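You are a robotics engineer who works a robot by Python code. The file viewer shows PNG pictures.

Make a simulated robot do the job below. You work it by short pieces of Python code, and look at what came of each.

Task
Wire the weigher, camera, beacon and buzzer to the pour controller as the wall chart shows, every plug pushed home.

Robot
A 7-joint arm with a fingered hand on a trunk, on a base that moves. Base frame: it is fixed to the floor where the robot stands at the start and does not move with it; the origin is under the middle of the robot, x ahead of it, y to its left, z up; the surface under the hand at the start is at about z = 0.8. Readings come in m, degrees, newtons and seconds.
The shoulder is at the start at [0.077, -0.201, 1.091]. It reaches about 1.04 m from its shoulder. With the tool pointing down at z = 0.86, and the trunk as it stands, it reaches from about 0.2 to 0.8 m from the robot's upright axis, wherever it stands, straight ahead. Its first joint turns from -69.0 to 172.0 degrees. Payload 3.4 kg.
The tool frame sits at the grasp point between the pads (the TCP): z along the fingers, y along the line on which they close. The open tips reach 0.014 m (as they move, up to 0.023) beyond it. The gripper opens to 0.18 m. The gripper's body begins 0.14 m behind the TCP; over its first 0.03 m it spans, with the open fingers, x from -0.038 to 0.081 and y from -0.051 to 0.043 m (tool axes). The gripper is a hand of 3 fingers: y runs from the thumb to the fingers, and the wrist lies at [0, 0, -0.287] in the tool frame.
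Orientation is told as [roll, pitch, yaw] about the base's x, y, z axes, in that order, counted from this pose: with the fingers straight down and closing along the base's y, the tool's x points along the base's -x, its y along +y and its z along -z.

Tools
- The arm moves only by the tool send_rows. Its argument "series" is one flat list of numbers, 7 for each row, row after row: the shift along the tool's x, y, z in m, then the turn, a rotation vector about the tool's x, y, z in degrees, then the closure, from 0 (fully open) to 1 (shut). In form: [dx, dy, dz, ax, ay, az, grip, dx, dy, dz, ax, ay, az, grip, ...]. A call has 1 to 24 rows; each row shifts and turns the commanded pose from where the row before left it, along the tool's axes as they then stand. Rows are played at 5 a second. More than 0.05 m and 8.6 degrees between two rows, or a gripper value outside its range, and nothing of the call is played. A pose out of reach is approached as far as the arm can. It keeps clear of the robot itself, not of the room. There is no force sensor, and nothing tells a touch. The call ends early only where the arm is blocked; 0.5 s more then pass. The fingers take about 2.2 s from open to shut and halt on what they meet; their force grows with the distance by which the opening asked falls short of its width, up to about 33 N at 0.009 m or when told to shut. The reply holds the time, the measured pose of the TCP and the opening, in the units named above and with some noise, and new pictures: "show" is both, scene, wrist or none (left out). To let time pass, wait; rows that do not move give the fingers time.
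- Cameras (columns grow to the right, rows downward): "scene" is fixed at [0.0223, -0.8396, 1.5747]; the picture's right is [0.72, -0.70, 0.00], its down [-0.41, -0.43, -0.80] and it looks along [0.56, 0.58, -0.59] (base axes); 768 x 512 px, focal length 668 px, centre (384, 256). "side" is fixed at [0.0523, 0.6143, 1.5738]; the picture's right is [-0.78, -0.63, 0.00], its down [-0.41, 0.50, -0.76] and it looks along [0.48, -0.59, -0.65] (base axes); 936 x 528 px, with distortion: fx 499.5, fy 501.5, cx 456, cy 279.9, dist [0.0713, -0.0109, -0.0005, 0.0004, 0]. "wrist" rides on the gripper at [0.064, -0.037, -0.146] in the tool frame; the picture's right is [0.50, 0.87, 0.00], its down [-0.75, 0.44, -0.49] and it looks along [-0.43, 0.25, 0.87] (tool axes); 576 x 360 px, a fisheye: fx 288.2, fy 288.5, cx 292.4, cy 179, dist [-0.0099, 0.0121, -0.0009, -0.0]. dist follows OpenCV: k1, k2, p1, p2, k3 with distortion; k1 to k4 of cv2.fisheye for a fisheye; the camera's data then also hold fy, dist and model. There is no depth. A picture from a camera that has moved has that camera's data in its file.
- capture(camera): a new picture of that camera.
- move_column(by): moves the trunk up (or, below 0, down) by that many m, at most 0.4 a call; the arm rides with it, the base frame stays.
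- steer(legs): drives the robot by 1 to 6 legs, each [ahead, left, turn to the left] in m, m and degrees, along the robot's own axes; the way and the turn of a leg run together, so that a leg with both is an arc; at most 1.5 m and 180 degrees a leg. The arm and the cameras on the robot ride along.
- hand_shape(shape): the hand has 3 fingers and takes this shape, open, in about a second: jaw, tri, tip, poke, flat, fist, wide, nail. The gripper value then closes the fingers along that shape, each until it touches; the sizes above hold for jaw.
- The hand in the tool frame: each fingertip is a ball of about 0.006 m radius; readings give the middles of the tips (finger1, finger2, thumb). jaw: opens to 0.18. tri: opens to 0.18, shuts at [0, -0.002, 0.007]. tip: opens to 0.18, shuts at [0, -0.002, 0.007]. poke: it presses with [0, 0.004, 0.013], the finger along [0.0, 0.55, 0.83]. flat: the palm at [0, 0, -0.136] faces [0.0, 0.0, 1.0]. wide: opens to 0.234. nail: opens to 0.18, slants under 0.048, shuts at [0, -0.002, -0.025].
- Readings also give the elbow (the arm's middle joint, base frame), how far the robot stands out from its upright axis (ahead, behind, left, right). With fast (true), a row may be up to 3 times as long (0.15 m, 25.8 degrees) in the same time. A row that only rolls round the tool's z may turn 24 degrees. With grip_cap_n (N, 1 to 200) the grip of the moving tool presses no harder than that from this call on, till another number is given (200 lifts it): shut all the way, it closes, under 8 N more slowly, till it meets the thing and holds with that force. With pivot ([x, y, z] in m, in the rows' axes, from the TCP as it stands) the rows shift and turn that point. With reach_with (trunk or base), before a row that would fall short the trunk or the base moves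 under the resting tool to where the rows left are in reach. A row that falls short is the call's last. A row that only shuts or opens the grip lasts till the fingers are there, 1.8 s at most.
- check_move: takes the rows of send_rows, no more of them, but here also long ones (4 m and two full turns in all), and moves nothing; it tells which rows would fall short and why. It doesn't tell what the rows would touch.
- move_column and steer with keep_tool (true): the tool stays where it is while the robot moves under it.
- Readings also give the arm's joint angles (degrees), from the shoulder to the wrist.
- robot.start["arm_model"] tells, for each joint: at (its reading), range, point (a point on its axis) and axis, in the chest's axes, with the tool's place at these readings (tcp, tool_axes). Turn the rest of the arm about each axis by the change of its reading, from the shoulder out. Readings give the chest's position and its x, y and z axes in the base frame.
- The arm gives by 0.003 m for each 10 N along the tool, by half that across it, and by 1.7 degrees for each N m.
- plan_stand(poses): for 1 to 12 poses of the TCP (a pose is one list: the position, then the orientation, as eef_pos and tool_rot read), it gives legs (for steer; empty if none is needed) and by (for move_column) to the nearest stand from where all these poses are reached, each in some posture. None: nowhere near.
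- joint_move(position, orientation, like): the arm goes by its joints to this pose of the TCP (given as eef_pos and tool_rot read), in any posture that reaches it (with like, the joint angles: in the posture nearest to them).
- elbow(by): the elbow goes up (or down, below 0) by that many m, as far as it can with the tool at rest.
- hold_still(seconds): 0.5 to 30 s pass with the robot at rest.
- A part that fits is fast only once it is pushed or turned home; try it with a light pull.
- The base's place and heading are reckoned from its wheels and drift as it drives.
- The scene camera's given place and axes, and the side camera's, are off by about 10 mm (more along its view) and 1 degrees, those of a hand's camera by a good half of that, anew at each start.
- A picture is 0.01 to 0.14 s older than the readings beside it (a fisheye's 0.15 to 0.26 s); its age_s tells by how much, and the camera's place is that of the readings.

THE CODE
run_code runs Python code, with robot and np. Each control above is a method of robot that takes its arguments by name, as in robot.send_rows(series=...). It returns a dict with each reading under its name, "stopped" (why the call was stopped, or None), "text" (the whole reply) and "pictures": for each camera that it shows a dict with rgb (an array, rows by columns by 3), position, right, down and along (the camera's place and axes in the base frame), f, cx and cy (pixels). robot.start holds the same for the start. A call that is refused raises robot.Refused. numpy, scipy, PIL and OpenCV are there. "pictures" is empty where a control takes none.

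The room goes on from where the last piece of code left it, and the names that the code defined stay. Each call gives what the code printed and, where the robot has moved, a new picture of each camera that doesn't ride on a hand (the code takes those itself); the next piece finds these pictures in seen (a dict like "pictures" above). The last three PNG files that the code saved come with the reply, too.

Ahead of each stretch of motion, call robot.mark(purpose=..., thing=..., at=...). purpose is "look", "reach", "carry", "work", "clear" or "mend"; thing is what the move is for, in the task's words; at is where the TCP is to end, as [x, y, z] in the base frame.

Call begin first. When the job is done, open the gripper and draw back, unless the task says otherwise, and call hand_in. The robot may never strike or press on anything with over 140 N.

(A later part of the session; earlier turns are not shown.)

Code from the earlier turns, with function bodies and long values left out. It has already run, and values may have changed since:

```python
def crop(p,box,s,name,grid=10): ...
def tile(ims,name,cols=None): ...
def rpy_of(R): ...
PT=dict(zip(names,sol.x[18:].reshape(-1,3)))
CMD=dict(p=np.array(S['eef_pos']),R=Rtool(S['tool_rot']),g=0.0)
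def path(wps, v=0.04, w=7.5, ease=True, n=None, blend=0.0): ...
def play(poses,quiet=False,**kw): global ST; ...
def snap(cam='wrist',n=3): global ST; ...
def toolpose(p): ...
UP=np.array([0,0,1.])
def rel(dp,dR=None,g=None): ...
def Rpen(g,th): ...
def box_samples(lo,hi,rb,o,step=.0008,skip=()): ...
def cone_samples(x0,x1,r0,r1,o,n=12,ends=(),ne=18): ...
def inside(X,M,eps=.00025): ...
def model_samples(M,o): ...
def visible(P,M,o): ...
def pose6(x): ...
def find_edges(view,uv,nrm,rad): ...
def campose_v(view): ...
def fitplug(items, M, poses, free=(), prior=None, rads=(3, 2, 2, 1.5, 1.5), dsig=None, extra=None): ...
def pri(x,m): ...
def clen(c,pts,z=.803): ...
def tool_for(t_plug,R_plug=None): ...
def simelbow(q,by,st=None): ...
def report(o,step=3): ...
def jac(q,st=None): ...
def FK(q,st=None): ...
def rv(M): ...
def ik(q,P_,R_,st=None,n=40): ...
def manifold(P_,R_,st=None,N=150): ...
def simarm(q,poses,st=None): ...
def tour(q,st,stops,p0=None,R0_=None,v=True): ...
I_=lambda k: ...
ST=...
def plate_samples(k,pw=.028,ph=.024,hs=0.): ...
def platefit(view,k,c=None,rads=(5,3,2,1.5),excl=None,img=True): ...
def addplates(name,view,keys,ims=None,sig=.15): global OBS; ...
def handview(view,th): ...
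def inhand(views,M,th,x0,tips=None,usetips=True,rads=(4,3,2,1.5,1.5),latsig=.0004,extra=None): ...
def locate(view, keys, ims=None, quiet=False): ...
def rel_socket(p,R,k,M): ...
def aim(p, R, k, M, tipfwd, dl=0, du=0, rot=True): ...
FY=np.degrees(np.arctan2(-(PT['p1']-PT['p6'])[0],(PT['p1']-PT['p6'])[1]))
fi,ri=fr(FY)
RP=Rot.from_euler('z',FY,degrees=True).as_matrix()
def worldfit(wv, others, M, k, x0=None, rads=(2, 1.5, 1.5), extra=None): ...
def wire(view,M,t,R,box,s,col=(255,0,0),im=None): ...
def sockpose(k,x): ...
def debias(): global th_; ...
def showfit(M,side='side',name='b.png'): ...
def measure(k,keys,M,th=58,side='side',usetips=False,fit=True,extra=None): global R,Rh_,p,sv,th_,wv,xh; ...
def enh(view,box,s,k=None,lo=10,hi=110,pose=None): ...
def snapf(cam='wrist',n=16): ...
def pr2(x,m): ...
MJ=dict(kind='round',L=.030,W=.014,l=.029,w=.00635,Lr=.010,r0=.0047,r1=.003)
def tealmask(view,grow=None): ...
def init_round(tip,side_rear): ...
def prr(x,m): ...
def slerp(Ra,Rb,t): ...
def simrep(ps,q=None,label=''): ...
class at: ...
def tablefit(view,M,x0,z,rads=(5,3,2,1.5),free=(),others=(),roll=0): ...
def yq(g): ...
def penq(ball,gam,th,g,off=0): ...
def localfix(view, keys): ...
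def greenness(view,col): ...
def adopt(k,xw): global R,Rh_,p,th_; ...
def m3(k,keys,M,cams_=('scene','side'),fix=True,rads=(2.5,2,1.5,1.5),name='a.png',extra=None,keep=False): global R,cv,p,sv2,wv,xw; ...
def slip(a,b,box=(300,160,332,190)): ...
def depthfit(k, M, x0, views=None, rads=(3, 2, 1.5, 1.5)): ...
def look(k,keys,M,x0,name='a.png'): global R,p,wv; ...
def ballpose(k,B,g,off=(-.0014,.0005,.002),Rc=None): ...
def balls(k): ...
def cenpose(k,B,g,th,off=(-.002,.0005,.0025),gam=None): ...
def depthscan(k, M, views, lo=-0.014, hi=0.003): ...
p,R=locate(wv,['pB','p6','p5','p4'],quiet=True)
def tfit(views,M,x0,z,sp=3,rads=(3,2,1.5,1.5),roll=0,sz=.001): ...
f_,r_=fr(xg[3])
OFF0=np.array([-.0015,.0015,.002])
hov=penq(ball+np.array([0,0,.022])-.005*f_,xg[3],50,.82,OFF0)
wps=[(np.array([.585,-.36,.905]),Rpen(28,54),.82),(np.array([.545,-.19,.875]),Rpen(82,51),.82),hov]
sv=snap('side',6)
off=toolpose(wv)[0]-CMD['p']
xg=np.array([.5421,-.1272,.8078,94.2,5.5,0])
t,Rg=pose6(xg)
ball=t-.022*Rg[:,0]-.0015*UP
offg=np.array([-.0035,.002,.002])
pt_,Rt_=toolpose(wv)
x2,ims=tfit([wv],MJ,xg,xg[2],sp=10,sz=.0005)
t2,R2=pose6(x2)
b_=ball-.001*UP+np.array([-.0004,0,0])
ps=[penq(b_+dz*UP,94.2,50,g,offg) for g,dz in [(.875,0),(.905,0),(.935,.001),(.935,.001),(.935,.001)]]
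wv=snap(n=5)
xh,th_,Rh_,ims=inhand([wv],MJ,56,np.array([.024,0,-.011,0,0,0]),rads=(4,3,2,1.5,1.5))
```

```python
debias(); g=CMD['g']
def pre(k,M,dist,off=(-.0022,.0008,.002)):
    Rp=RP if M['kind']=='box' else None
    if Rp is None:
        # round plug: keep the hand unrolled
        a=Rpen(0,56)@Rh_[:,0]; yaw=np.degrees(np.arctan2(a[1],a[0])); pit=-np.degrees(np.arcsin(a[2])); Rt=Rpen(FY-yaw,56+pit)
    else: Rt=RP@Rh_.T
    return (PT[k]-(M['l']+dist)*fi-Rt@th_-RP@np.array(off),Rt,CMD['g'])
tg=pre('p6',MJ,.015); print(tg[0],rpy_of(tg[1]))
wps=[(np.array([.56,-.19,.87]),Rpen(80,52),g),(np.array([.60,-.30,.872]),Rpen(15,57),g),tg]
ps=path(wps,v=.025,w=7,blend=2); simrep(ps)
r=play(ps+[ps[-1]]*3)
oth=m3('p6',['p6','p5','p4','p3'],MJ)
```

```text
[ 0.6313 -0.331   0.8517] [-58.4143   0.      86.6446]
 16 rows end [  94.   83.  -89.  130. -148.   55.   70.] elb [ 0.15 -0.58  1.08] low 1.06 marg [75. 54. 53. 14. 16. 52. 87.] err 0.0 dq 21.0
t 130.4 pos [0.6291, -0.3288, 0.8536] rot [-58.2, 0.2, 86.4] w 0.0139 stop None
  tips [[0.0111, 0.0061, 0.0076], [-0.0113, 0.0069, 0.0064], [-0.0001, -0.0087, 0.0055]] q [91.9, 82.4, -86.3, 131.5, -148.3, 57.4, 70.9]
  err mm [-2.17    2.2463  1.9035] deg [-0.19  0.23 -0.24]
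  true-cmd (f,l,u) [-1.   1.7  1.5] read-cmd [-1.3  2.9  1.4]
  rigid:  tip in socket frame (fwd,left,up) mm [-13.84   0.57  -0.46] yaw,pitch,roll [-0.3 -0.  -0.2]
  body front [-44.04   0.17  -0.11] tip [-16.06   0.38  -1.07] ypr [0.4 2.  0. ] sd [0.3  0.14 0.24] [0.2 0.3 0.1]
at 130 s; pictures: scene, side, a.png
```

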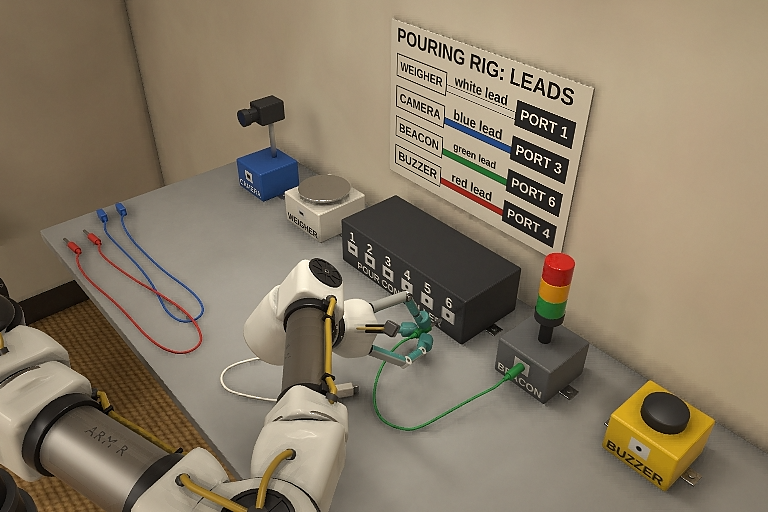

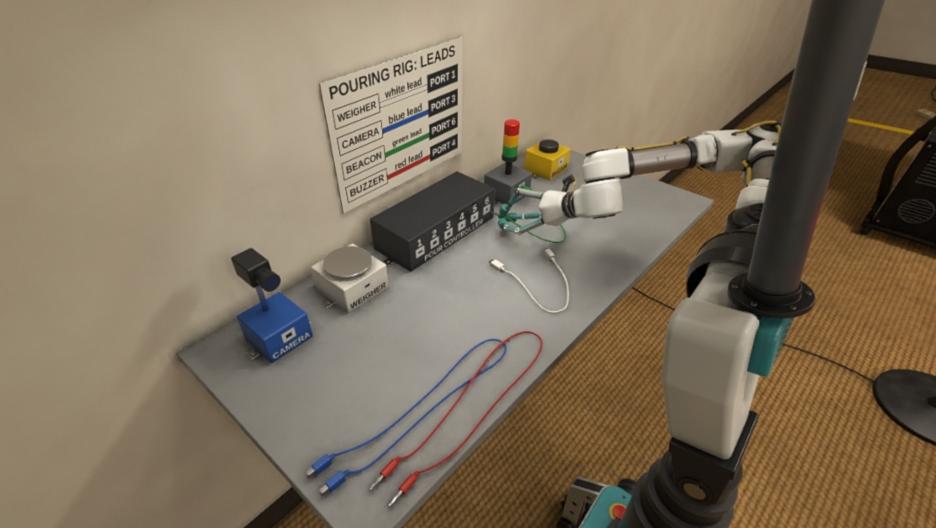

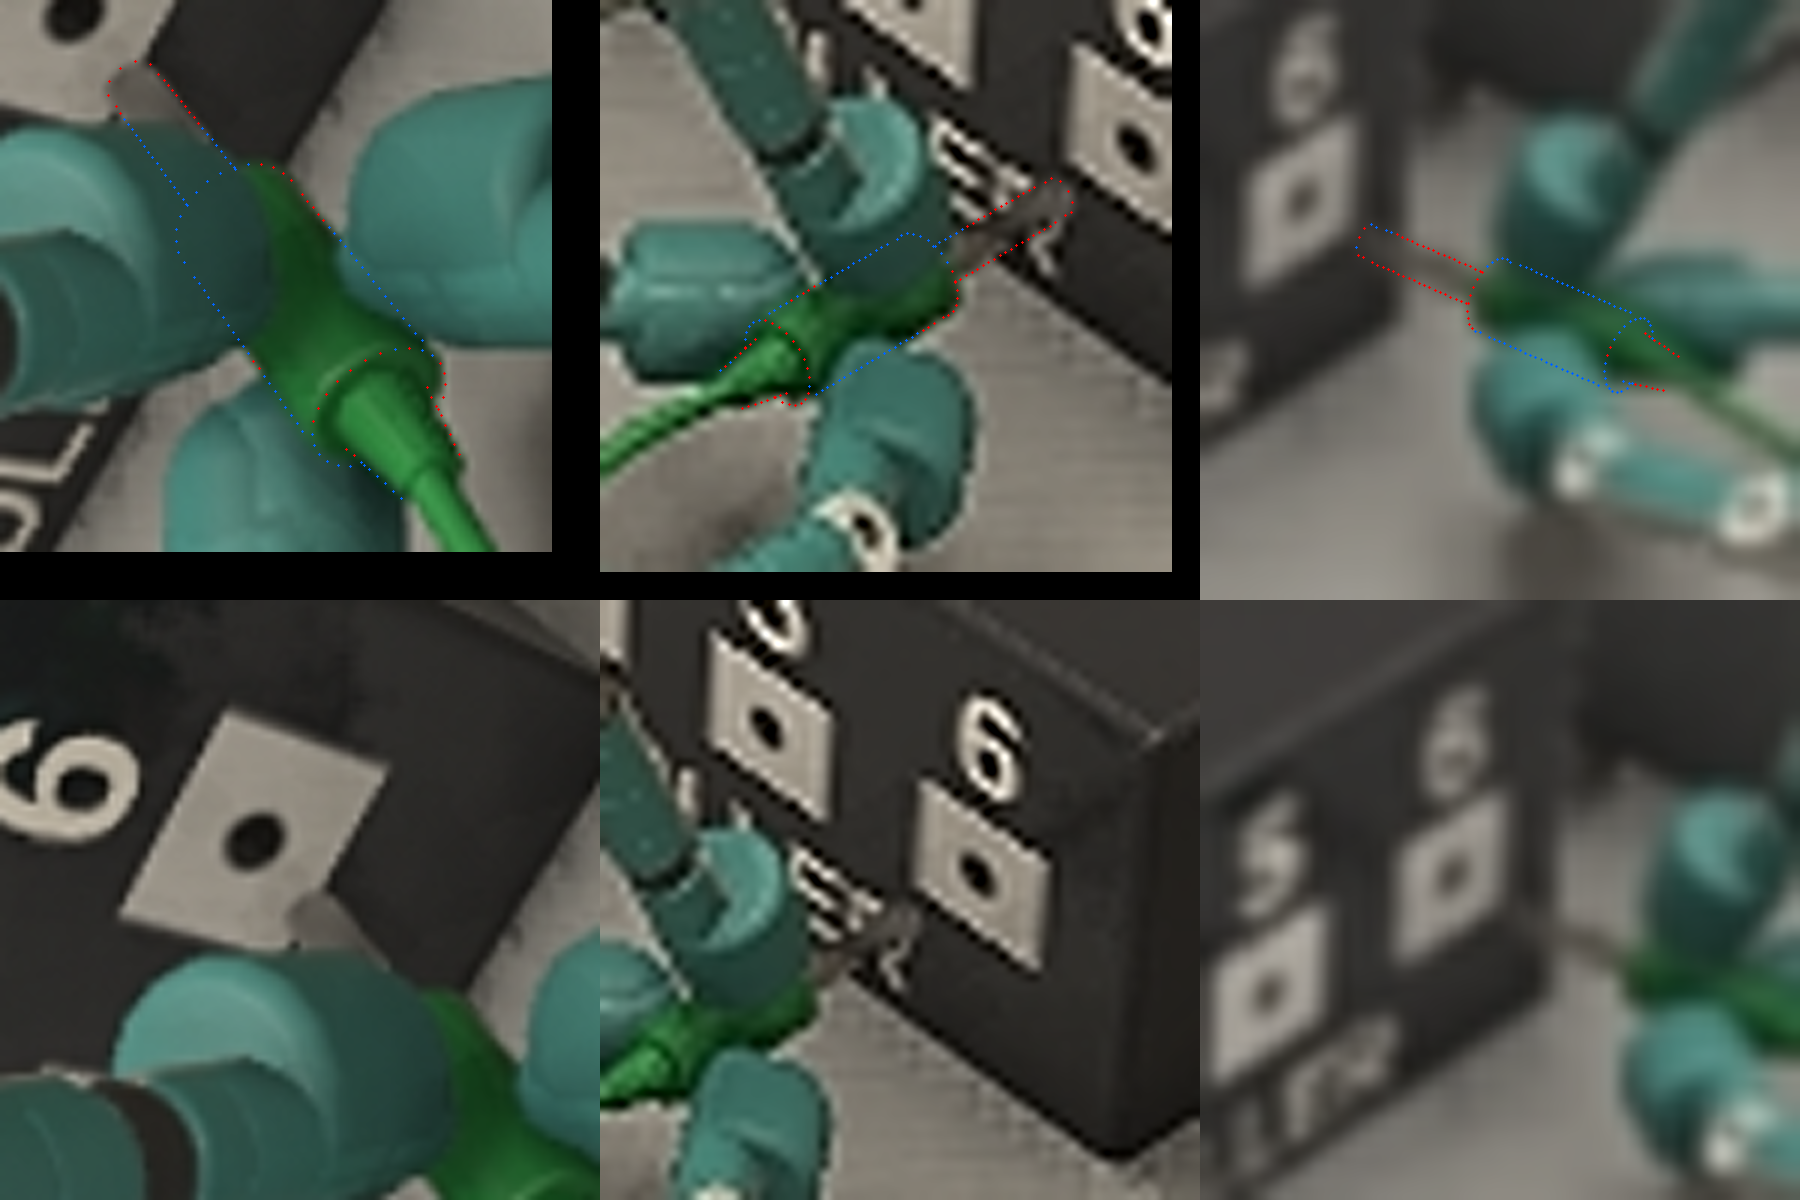

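```python
tg=aim(p,R,'p6',MJ,-.002); print((tg[0]-CMD['p'])*1e3)
ps=path([tg],v=.005); r=play(ps+[ps[-1]]*2)
oth=m3('p6',['p6','p5','p4','p3'],MJ,keep=True)
```

```text
[13.8271 -0.9129 -0.6376]
t 131.9 pos [0.6439, -0.3312, 0.8544] rot [-60.2, -0.1, 86.0] w 0.0139 stop None
  tips [[0.0111, 0.0061, 0.0076], [-0.0113, 0.0069, 0.0064], [-0.0001, -0.0087, 0.0055]] q [90.9, 81.4, -86.1, 130.0, -151.3, 56.3, 72.7]
  err mm [-1.1971  0.7593  3.3411] deg [ 0.12  0.16 -0.2 ]
  true-cmd (f,l,u) [-0.6 -0.3  2.5] read-cmd [-0.6 -0.8  2.6]
  rigid:  tip in socket frame (fwd,left,up) mm [-1.57 -1.78  0.71] yaw,pitch,roll [0.2 0.3 0.3]
  body front [-28.7   -1.83   0.3 ] tip [-0.71 -1.95  0.02] ypr [-0.2  0.6 -0. ] sd [0.4  0.21 0.33] [0.3 0.4 0.1]
at 132 s; pictures: scene, side, a.png
```

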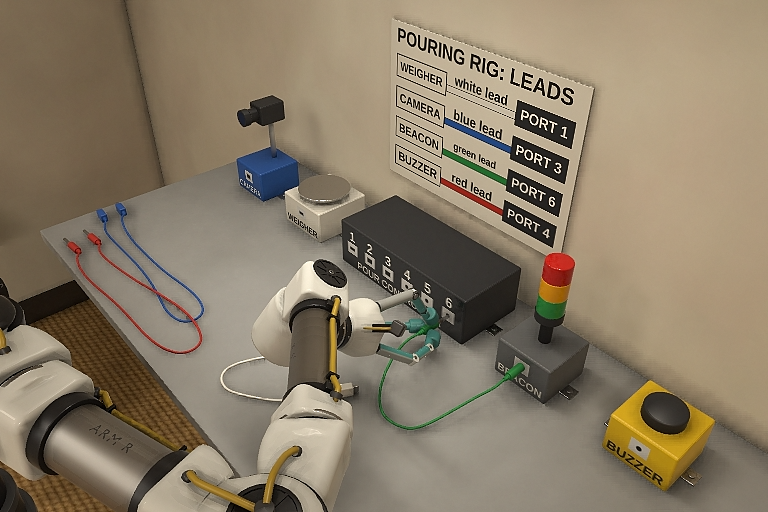

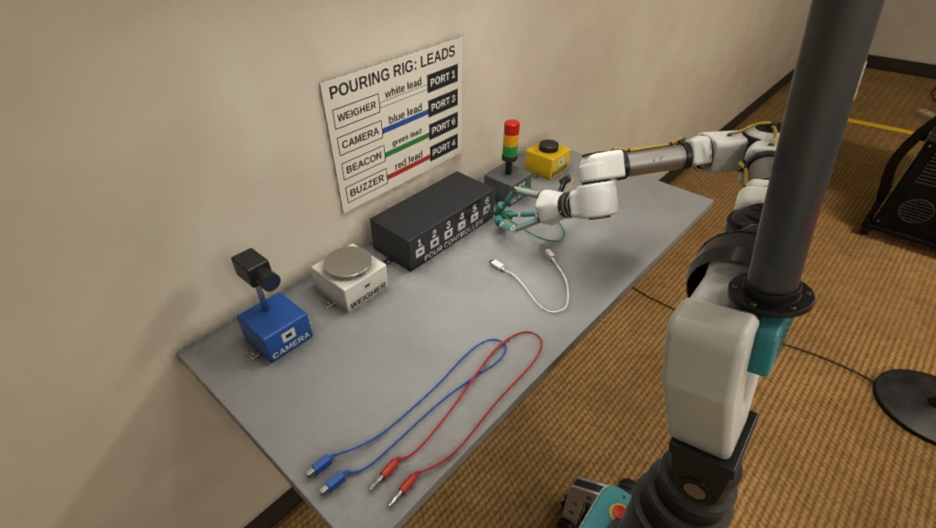

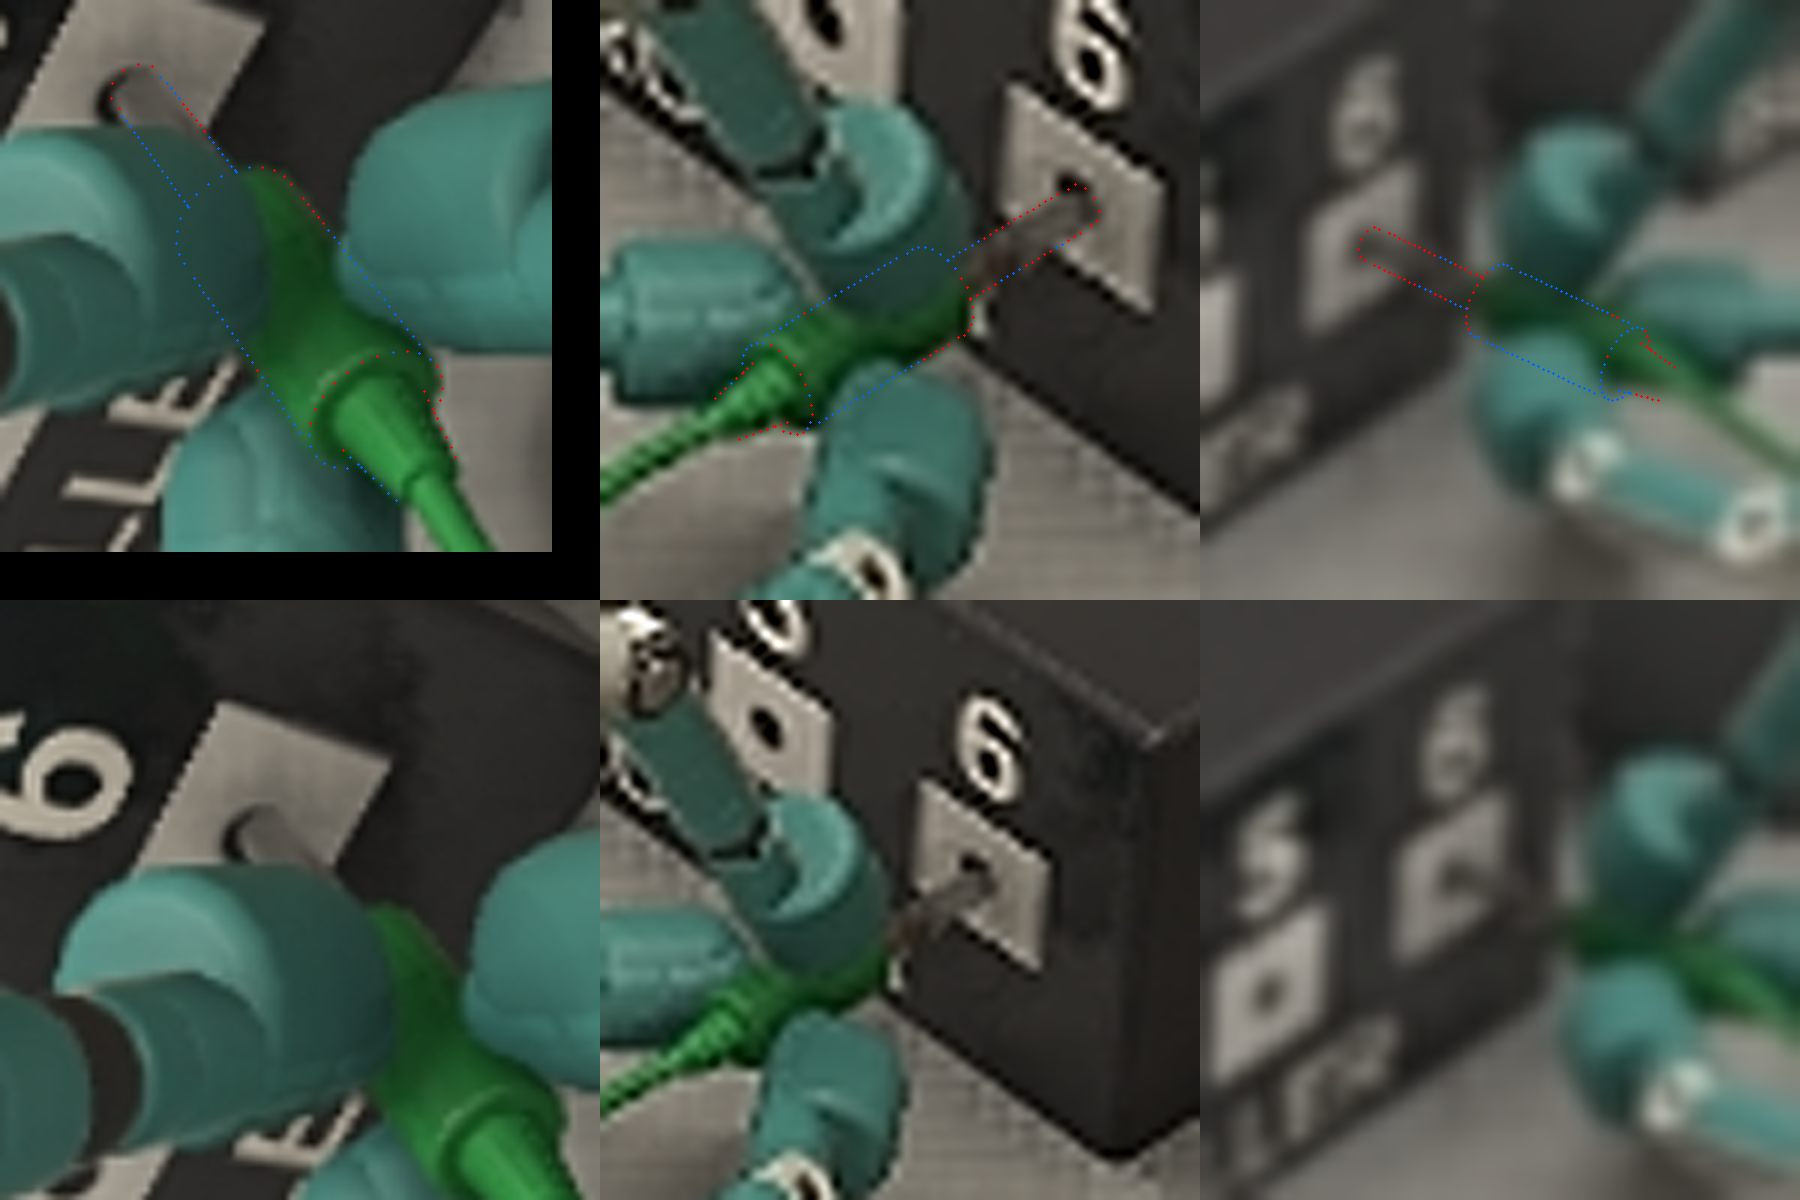

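```python
tg=rel(-.0018*ri-.0002*UP); r=play([tg]*3)
oth=m3('p6',['p6','p5','p4','p3'],MJ,keep=True)
```

```text
t 132.6 pos [0.6436, -0.3297, 0.8531] rot [-60.2, -0.1, 86.0] w 0.0139 stop None
  tips [[0.0111, 0.0061, 0.0076], [-0.0113, 0.0069, 0.0064], [-0.0001, -0.0087, 0.0055]] q [90.8, 81.0, -86.1, 130.2, -151.5, 56.7, 73.0]
  err mm [-1.6161  0.4632  2.2411] deg [ 0.12  0.16 -0.2 ]
  true-cmd (f,l,u) [-1.  -0.6  2.2] read-cmd [-0.5  0.7  2.1]
  rigid:  tip in socket frame (fwd,left,up) mm [-1.96 -0.31  0.36] yaw,pitch,roll [0.2 0.2 0.3]
  body front [-29.68  -0.76   1.05] tip [-1.68 -1.1   1.24] ypr [-0.7 -0.4  0. ] sd [0.39 0.22 0.35] [0.3 0.4 0.1]
at 133 s; pictures: scene, side, a.png
```

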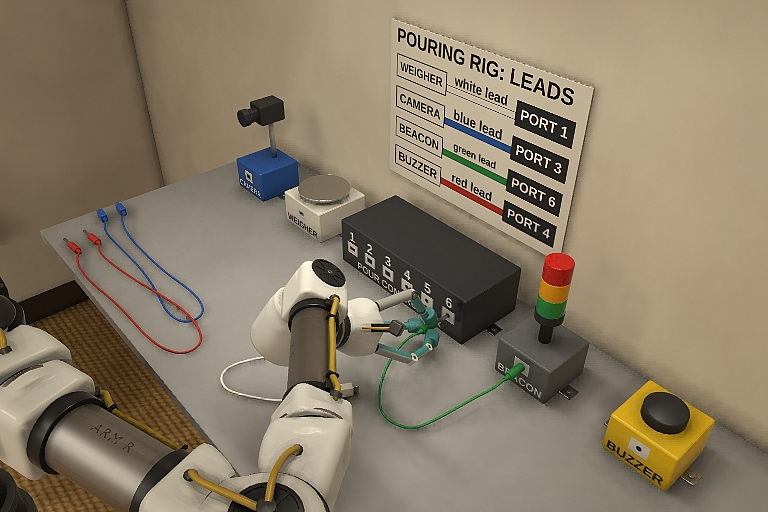

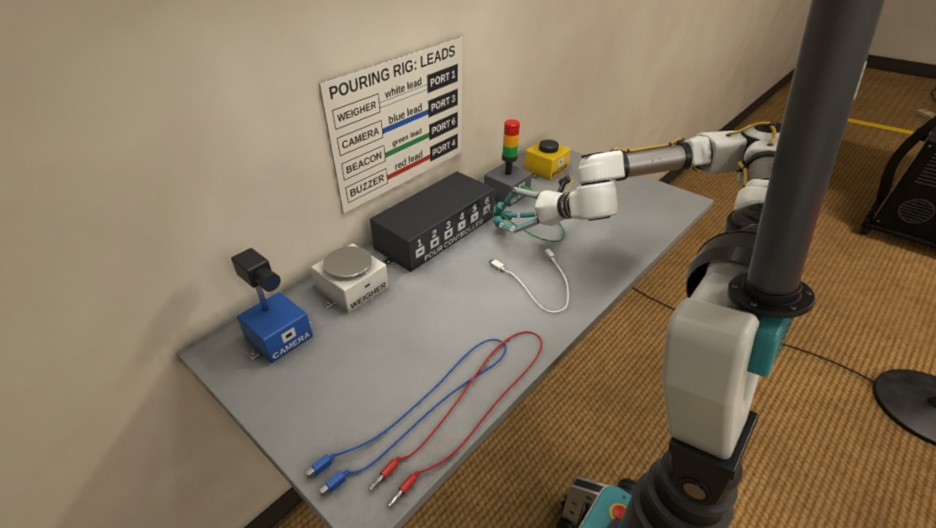

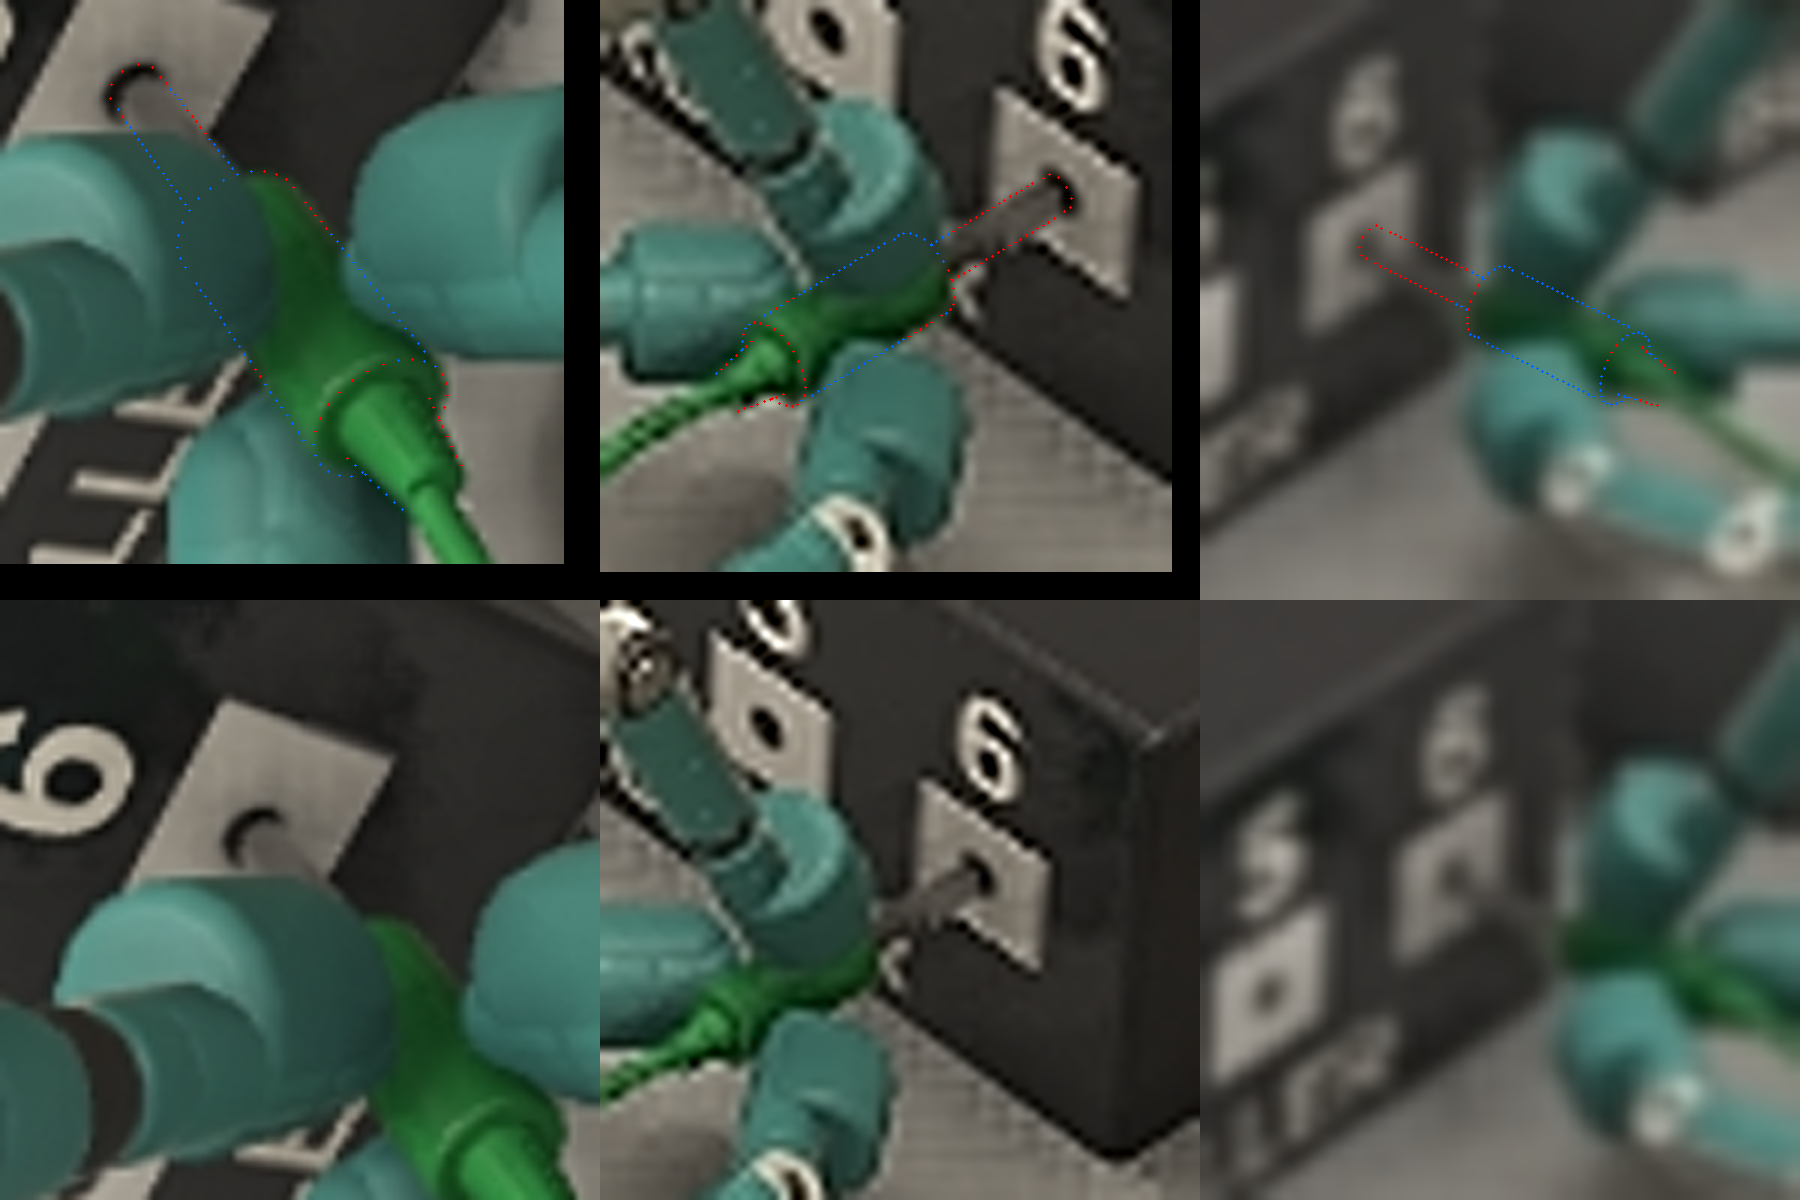

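```python
robot.mark(purpose='work',thing='green lead plug into port 6',at=[float(x) for x in CMD['p']+.022*fi])
wref=wv
ps=path([rel(.021*fi-.0003*ri)],v=.0025,ease=False); r=play(ps+[ps[-1]]*1)
x=look('p6',['p6','p5','p4','p3'],MJ,-.011); balls('p6'); slip(wref,wv); print(depthscan('p6',MJ,[wv],lo=-.02))
```

```text
t 134.8 pos [0.6632, -0.3307, 0.8542] rot [-60.1, -0.3, 86.1] w 0.014 stop None
  tips [[0.0107, 0.0071, 0.0068], [-0.0113, 0.0069, 0.0064], [0.0002, -0.0077, 0.0051]] q [90.7, 79.1, -85.5, 126.8, -150.4, 55.7, 71.6]
  err mm [-2.99    0.552   3.3411] deg [ 0.32  0.25 -0.1 ]
  true-cmd (f,l,u) [-4.7 -0.   2.3] read-cmd [-4.5 -0.4  2.3]
  rigid:  tip in socket frame (fwd,left,up) mm [15.29  0.66  0.29] yaw,pitch,roll [0.2 0.3 0.4]
  body front [-13.31   0.05   0.01] tip [-2.31 -0.12 -0.03] ypr [-0.9  0.2  0. ] sd [0.44 0.19 0.28] [0.4 0.6 0.1]
  balls in socket frame [[-32.4, -9.5, -3.7], [-32.6, 12.5, -3.3], [-26.5, 1.0, 10.0]]
  plug shift in wrist picture px [1.75 1.25]
-0.013999999999999995
at 135 s; pictures: scene, side, a.png
```

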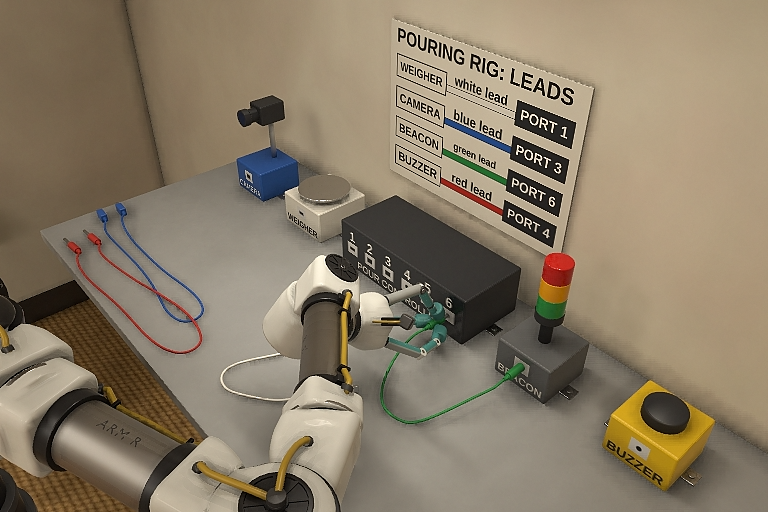

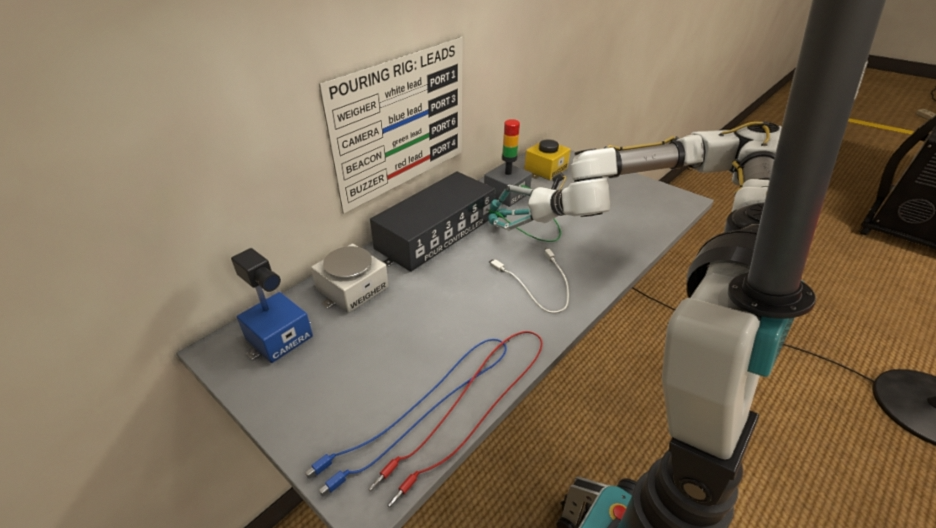

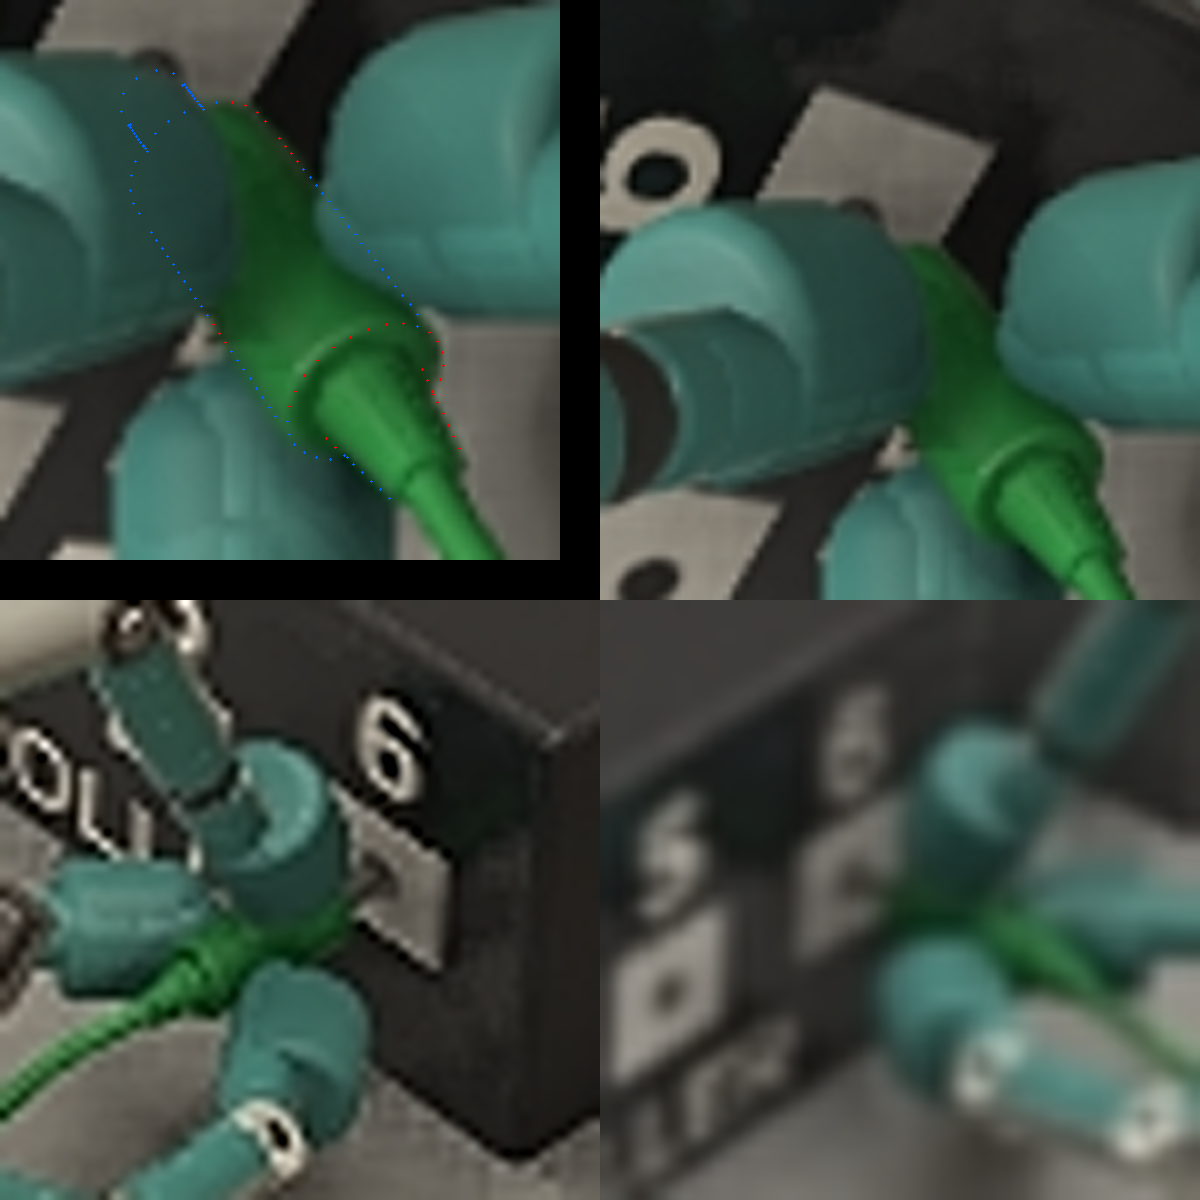

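```python
r=play([rel([0,0,0],g=.975)]*3,grip_cap_n=22)
ps=path([rel(.011*fi)],v=.002,ease=False); r=play(ps+[ps[-1]]*1)
x=look('p6',['p6','p5','p4','p3'],MJ,-.007); balls('p6'); slip(wref,wv); print(depthscan('p6',MJ,[wv],lo=-.02))
```

```text
t 135.6 pos [0.6628, -0.3309, 0.8532] rot [-60.2, -0.2, 86.1] w 0.0139 stop None
  tips [[0.0104, 0.0057, 0.0065], [-0.0099, 0.006, 0.0067], [0.0001, -0.0035, 0.0032]] q [90.7, 79.0, -85.5, 126.6, -150.5, 55.6, 71.6]
  err mm [-3.39    0.352   2.3411] deg [ 0.22  0.15 -0.1 ]
t 137.6 pos [0.6706, -0.3312, 0.8556] rot [-60.1, 0.0, 86.1] w 0.0138 stop None
  tips [[0.0103, 0.0064, 0.0062], [-0.0091, 0.0069, 0.0061], [0.0001, -0.0035, 0.0032]] q [90.6, 77.9, -85.2, 125.2, -150.0, 55.6, 70.9]
  err mm [-6.566   0.7792  4.7411] deg [ 0.03  0.27 -0.1 ]
  true-cmd (f,l,u) [-6.4  0.5  3.4] read-cmd [-7.2  0.2  3.3]
  rigid:  tip in socket frame (fwd,left,up) mm [24.62  1.11  1.45] yaw,pitch,roll [0.2 0.3 0.1]
  body front [-7.19  0.   -0.01] tip [-0.19 -0.03  0.03] ypr [-0.3 -0.4 -0. ] sd [0.44 0.2  0.28] [0.4 0.6 0.1]
  balls in socket frame [[-23.3, -8.6, -1.6], [-23.6, 10.8, -2.0], [-20.9, 1.6, 8.5]]
  plug shift in wrist picture px [7.75 3.75]
-0.006999999999999989
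at 138 s; pictures: scene, side, a.png
```

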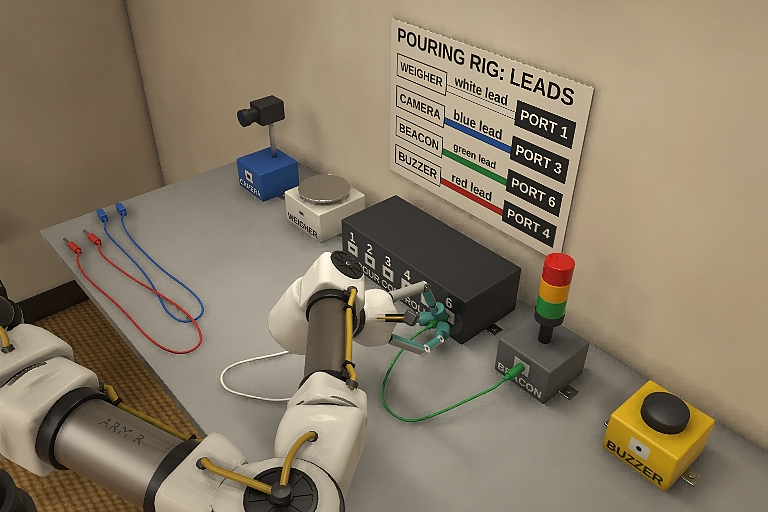

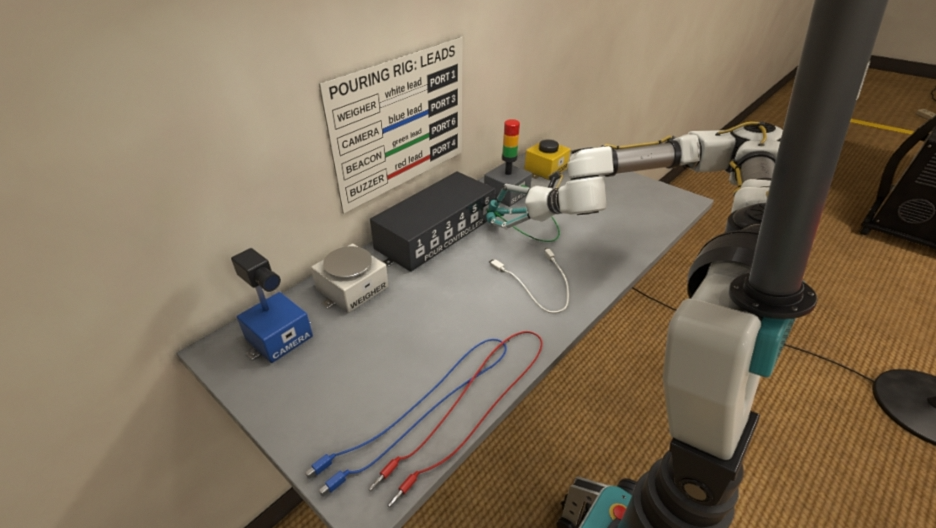

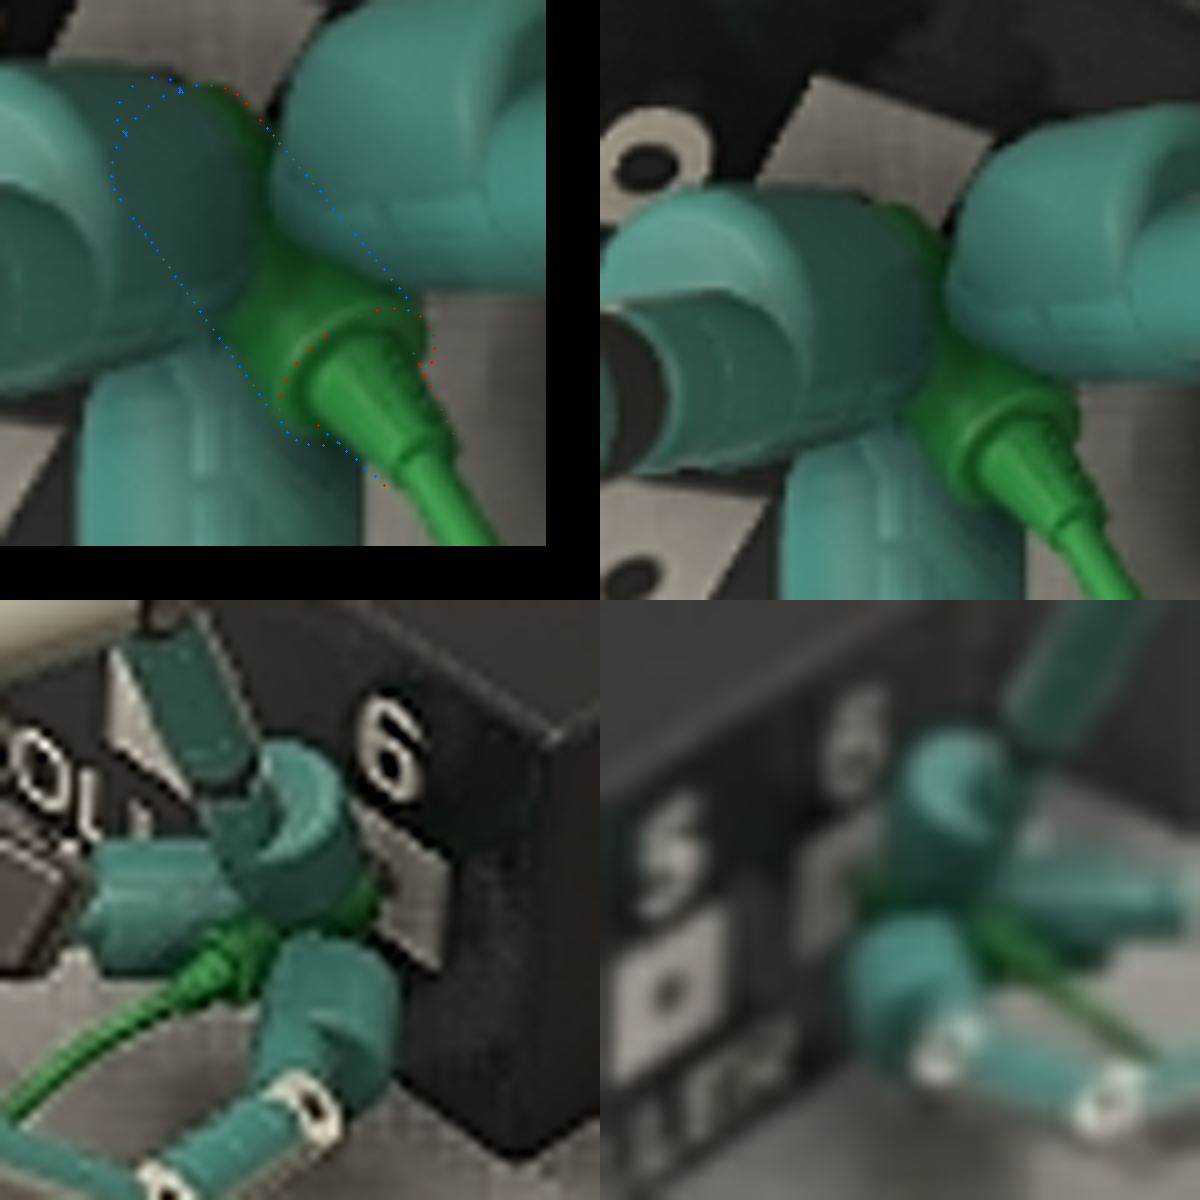

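```python
ps=path([rel(.003*fi+.001*ri-.001*UP,g=.995),rel(.012*fi+.001*ri-.001*UP,g=.995)],v=.002,ease=False); ps=[(a,b,.995) for a,b,c in ps]; r=play(ps+[ps[-1]]*1,grip_cap_n=30)
x=look('p6',['p6','p5','p4','p3'],MJ,-.001); balls('p6'); slip(wref,wv); print(depthscan('p6',MJ,[wv],lo=-.02))
```

```text
t 139.8 pos [0.6854, -0.3313, 0.8605] rot [-60.8, 0.1, 86.2] w 0.0078 stop None
  tips [[0.003, -0.0061, 0.0032], [-0.0041, -0.0035, 0.0037], [-0.0011, 0.0075, -0.0019]] q [97.1, 77.0, -90.7, 123.4, -149.4, 54.2, 71.1]
  err mm [-3.6736  2.4702 10.6411] deg [-0.12 -0.42 -0.  ]
  true-cmd (f,l,u) [-4.2  1.3  9.9] read-cmd [-5.2  1.6  9.7]
  rigid:  tip in socket frame (fwd,left,up) mm [38.85  0.98  7.54] yaw,pitch,roll [ 0.3 -0.4  0. ]
  body front [-1.38 -0.4  -0.22] tip [-0.38 -0.38 -0.2 ] ypr [ 0.9 -0.7 -0. ] sd [0.39 0.24 0.28] [0.5 0.6 0.1]
  balls in socket frame [[-5.5, -1.5, 16.2], [-6.3, 5.6, 13.7], [-16.6, 2.6, 6.8]]
  plug shift in wrist picture px [14.    5.25]
-0.02
at 140 s; pictures: scene, side, a.png
```

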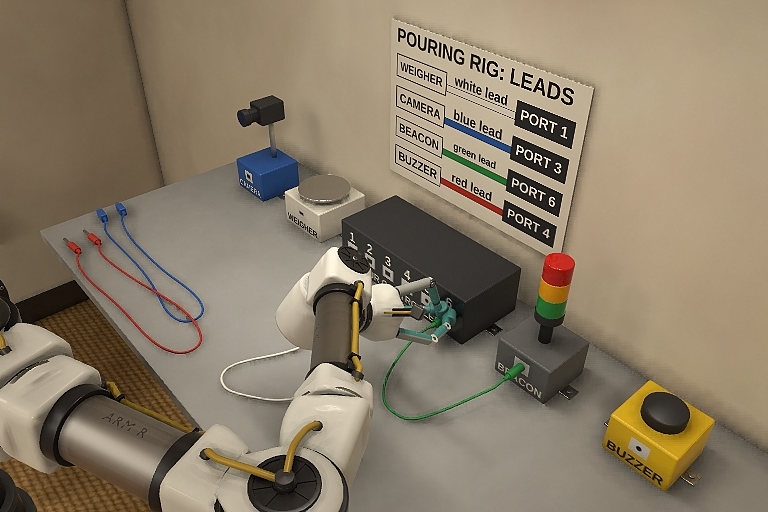

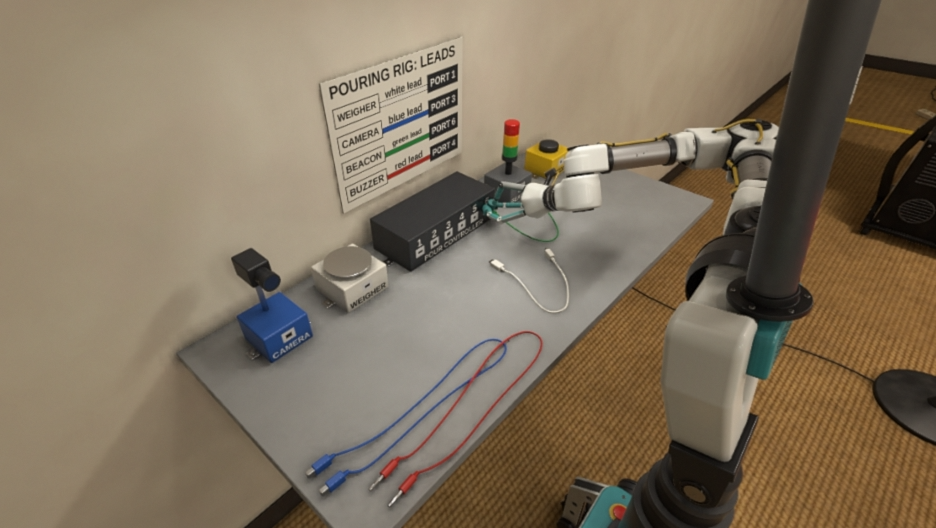

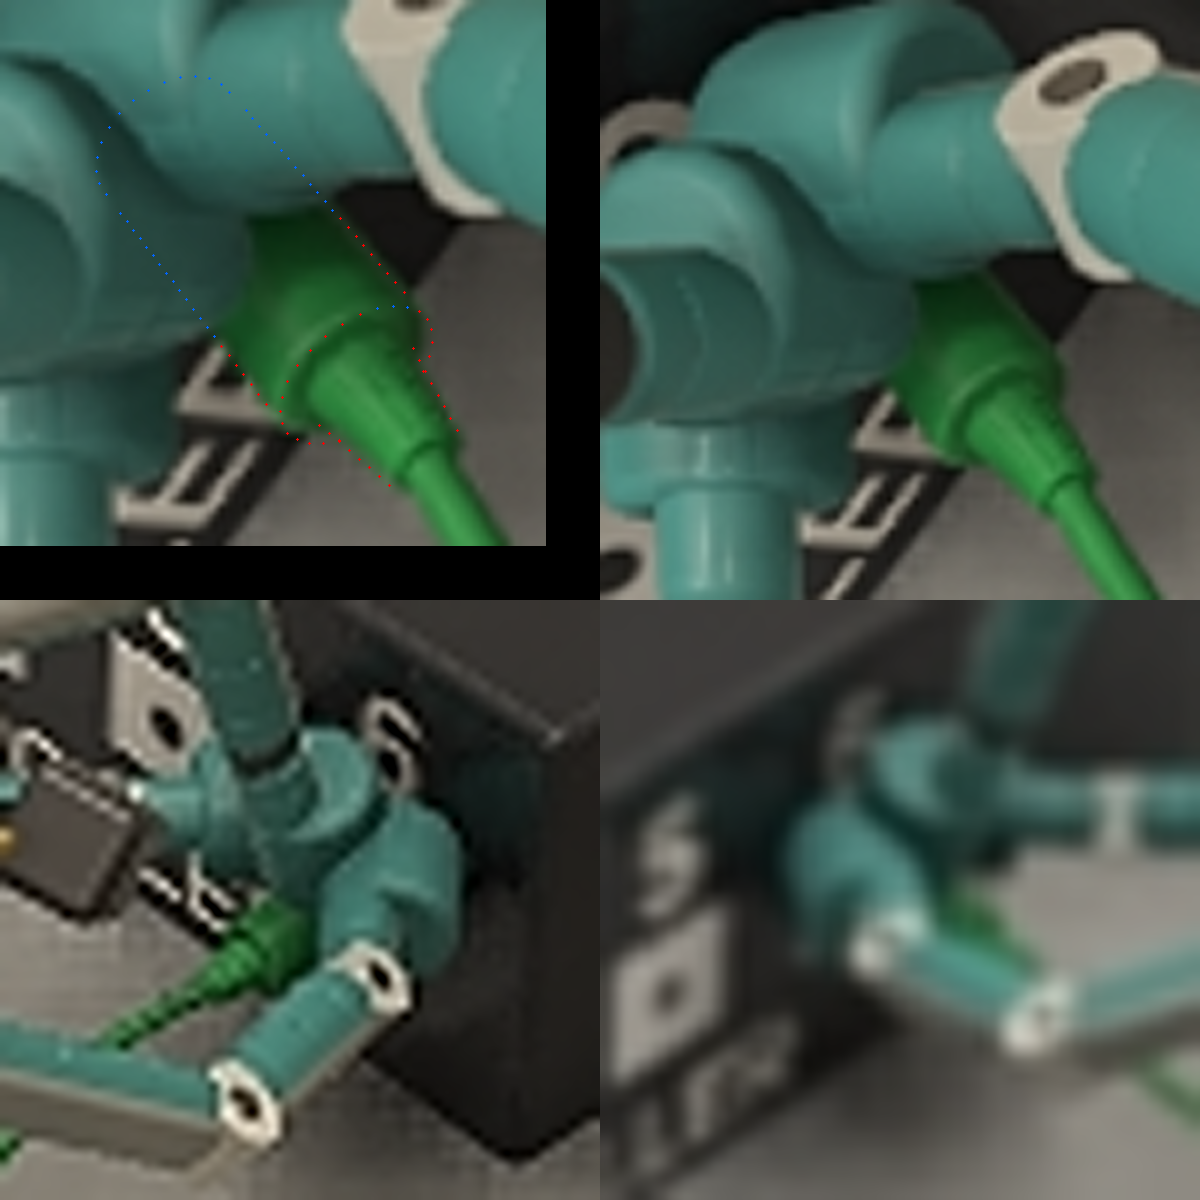

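```python
robot.mark(purpose='mend',thing='green lead plug in port 6: fingers slid over it',at=[float(x) for x in PT['p6']-.045*fi])
o6=(-.0015,.0005,.0025)
ps=[rel(-.004*fi+.002*UP,g=.93),rel(-.007*fi+.002*UP,g=.87)]
with at(ps[-1]): ps+=path([cenpose('p6',[-.028,0,.004],.87,60.3,o6),cenpose('p6',[-.042,0,0],.88,60.3,o6)],v=.007)
r=play(ps+[ps[-1]],grip_cap_n=12)
x=look('p6',['p6','p5','p4','p3'],MJ,-.001); balls('p6'); cv=snap('scene',8); print(depthscan('p6',MJ,[wv]),depthscan('p6',MJ,[cv]))
```

```text
t 142.6 pos [0.6492, -0.3311, 0.8522] rot [-60.5, 0.0, 86.6] w 0.0215 stop None
  tips [[0.0144, 0.0091, 0.0077], [-0.0149, 0.0096, 0.0072], [-0.0003, -0.0171, 0.0066]] q [95.6, 81.2, -90.2, 129.7, -150.9, 55.5, 72.6]
  err mm [-0.4564  0.8455  3.9982] deg [-0.01 -0.2  -0.01]
  true-cmd (f,l,u) [-0.2  0.7  4.1] read-cmd [-0.4  0.6  3.6]
  rigid:  tip in socket frame (fwd,left,up) mm [ 3.4  -0.12 -0.35] yaw,pitch,roll [0.7 0.1 0.1]
  body front [-0.76 -0.24 -0.09] tip [ 0.24 -0.23 -0.07] ypr [ 0.7 -0.9  0. ] sd [0.46 0.17 0.27] [0.4 0.5 0.1]
  balls in socket frame [[-44.4, -14.3, -6.7], [-45.3, 15.0, -6.9], [-32.5, 0.5, 16.6]]
1.214306433183765e-17 -0.0004999999999999883
at 143 s; pictures: scene, side, a.png
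```

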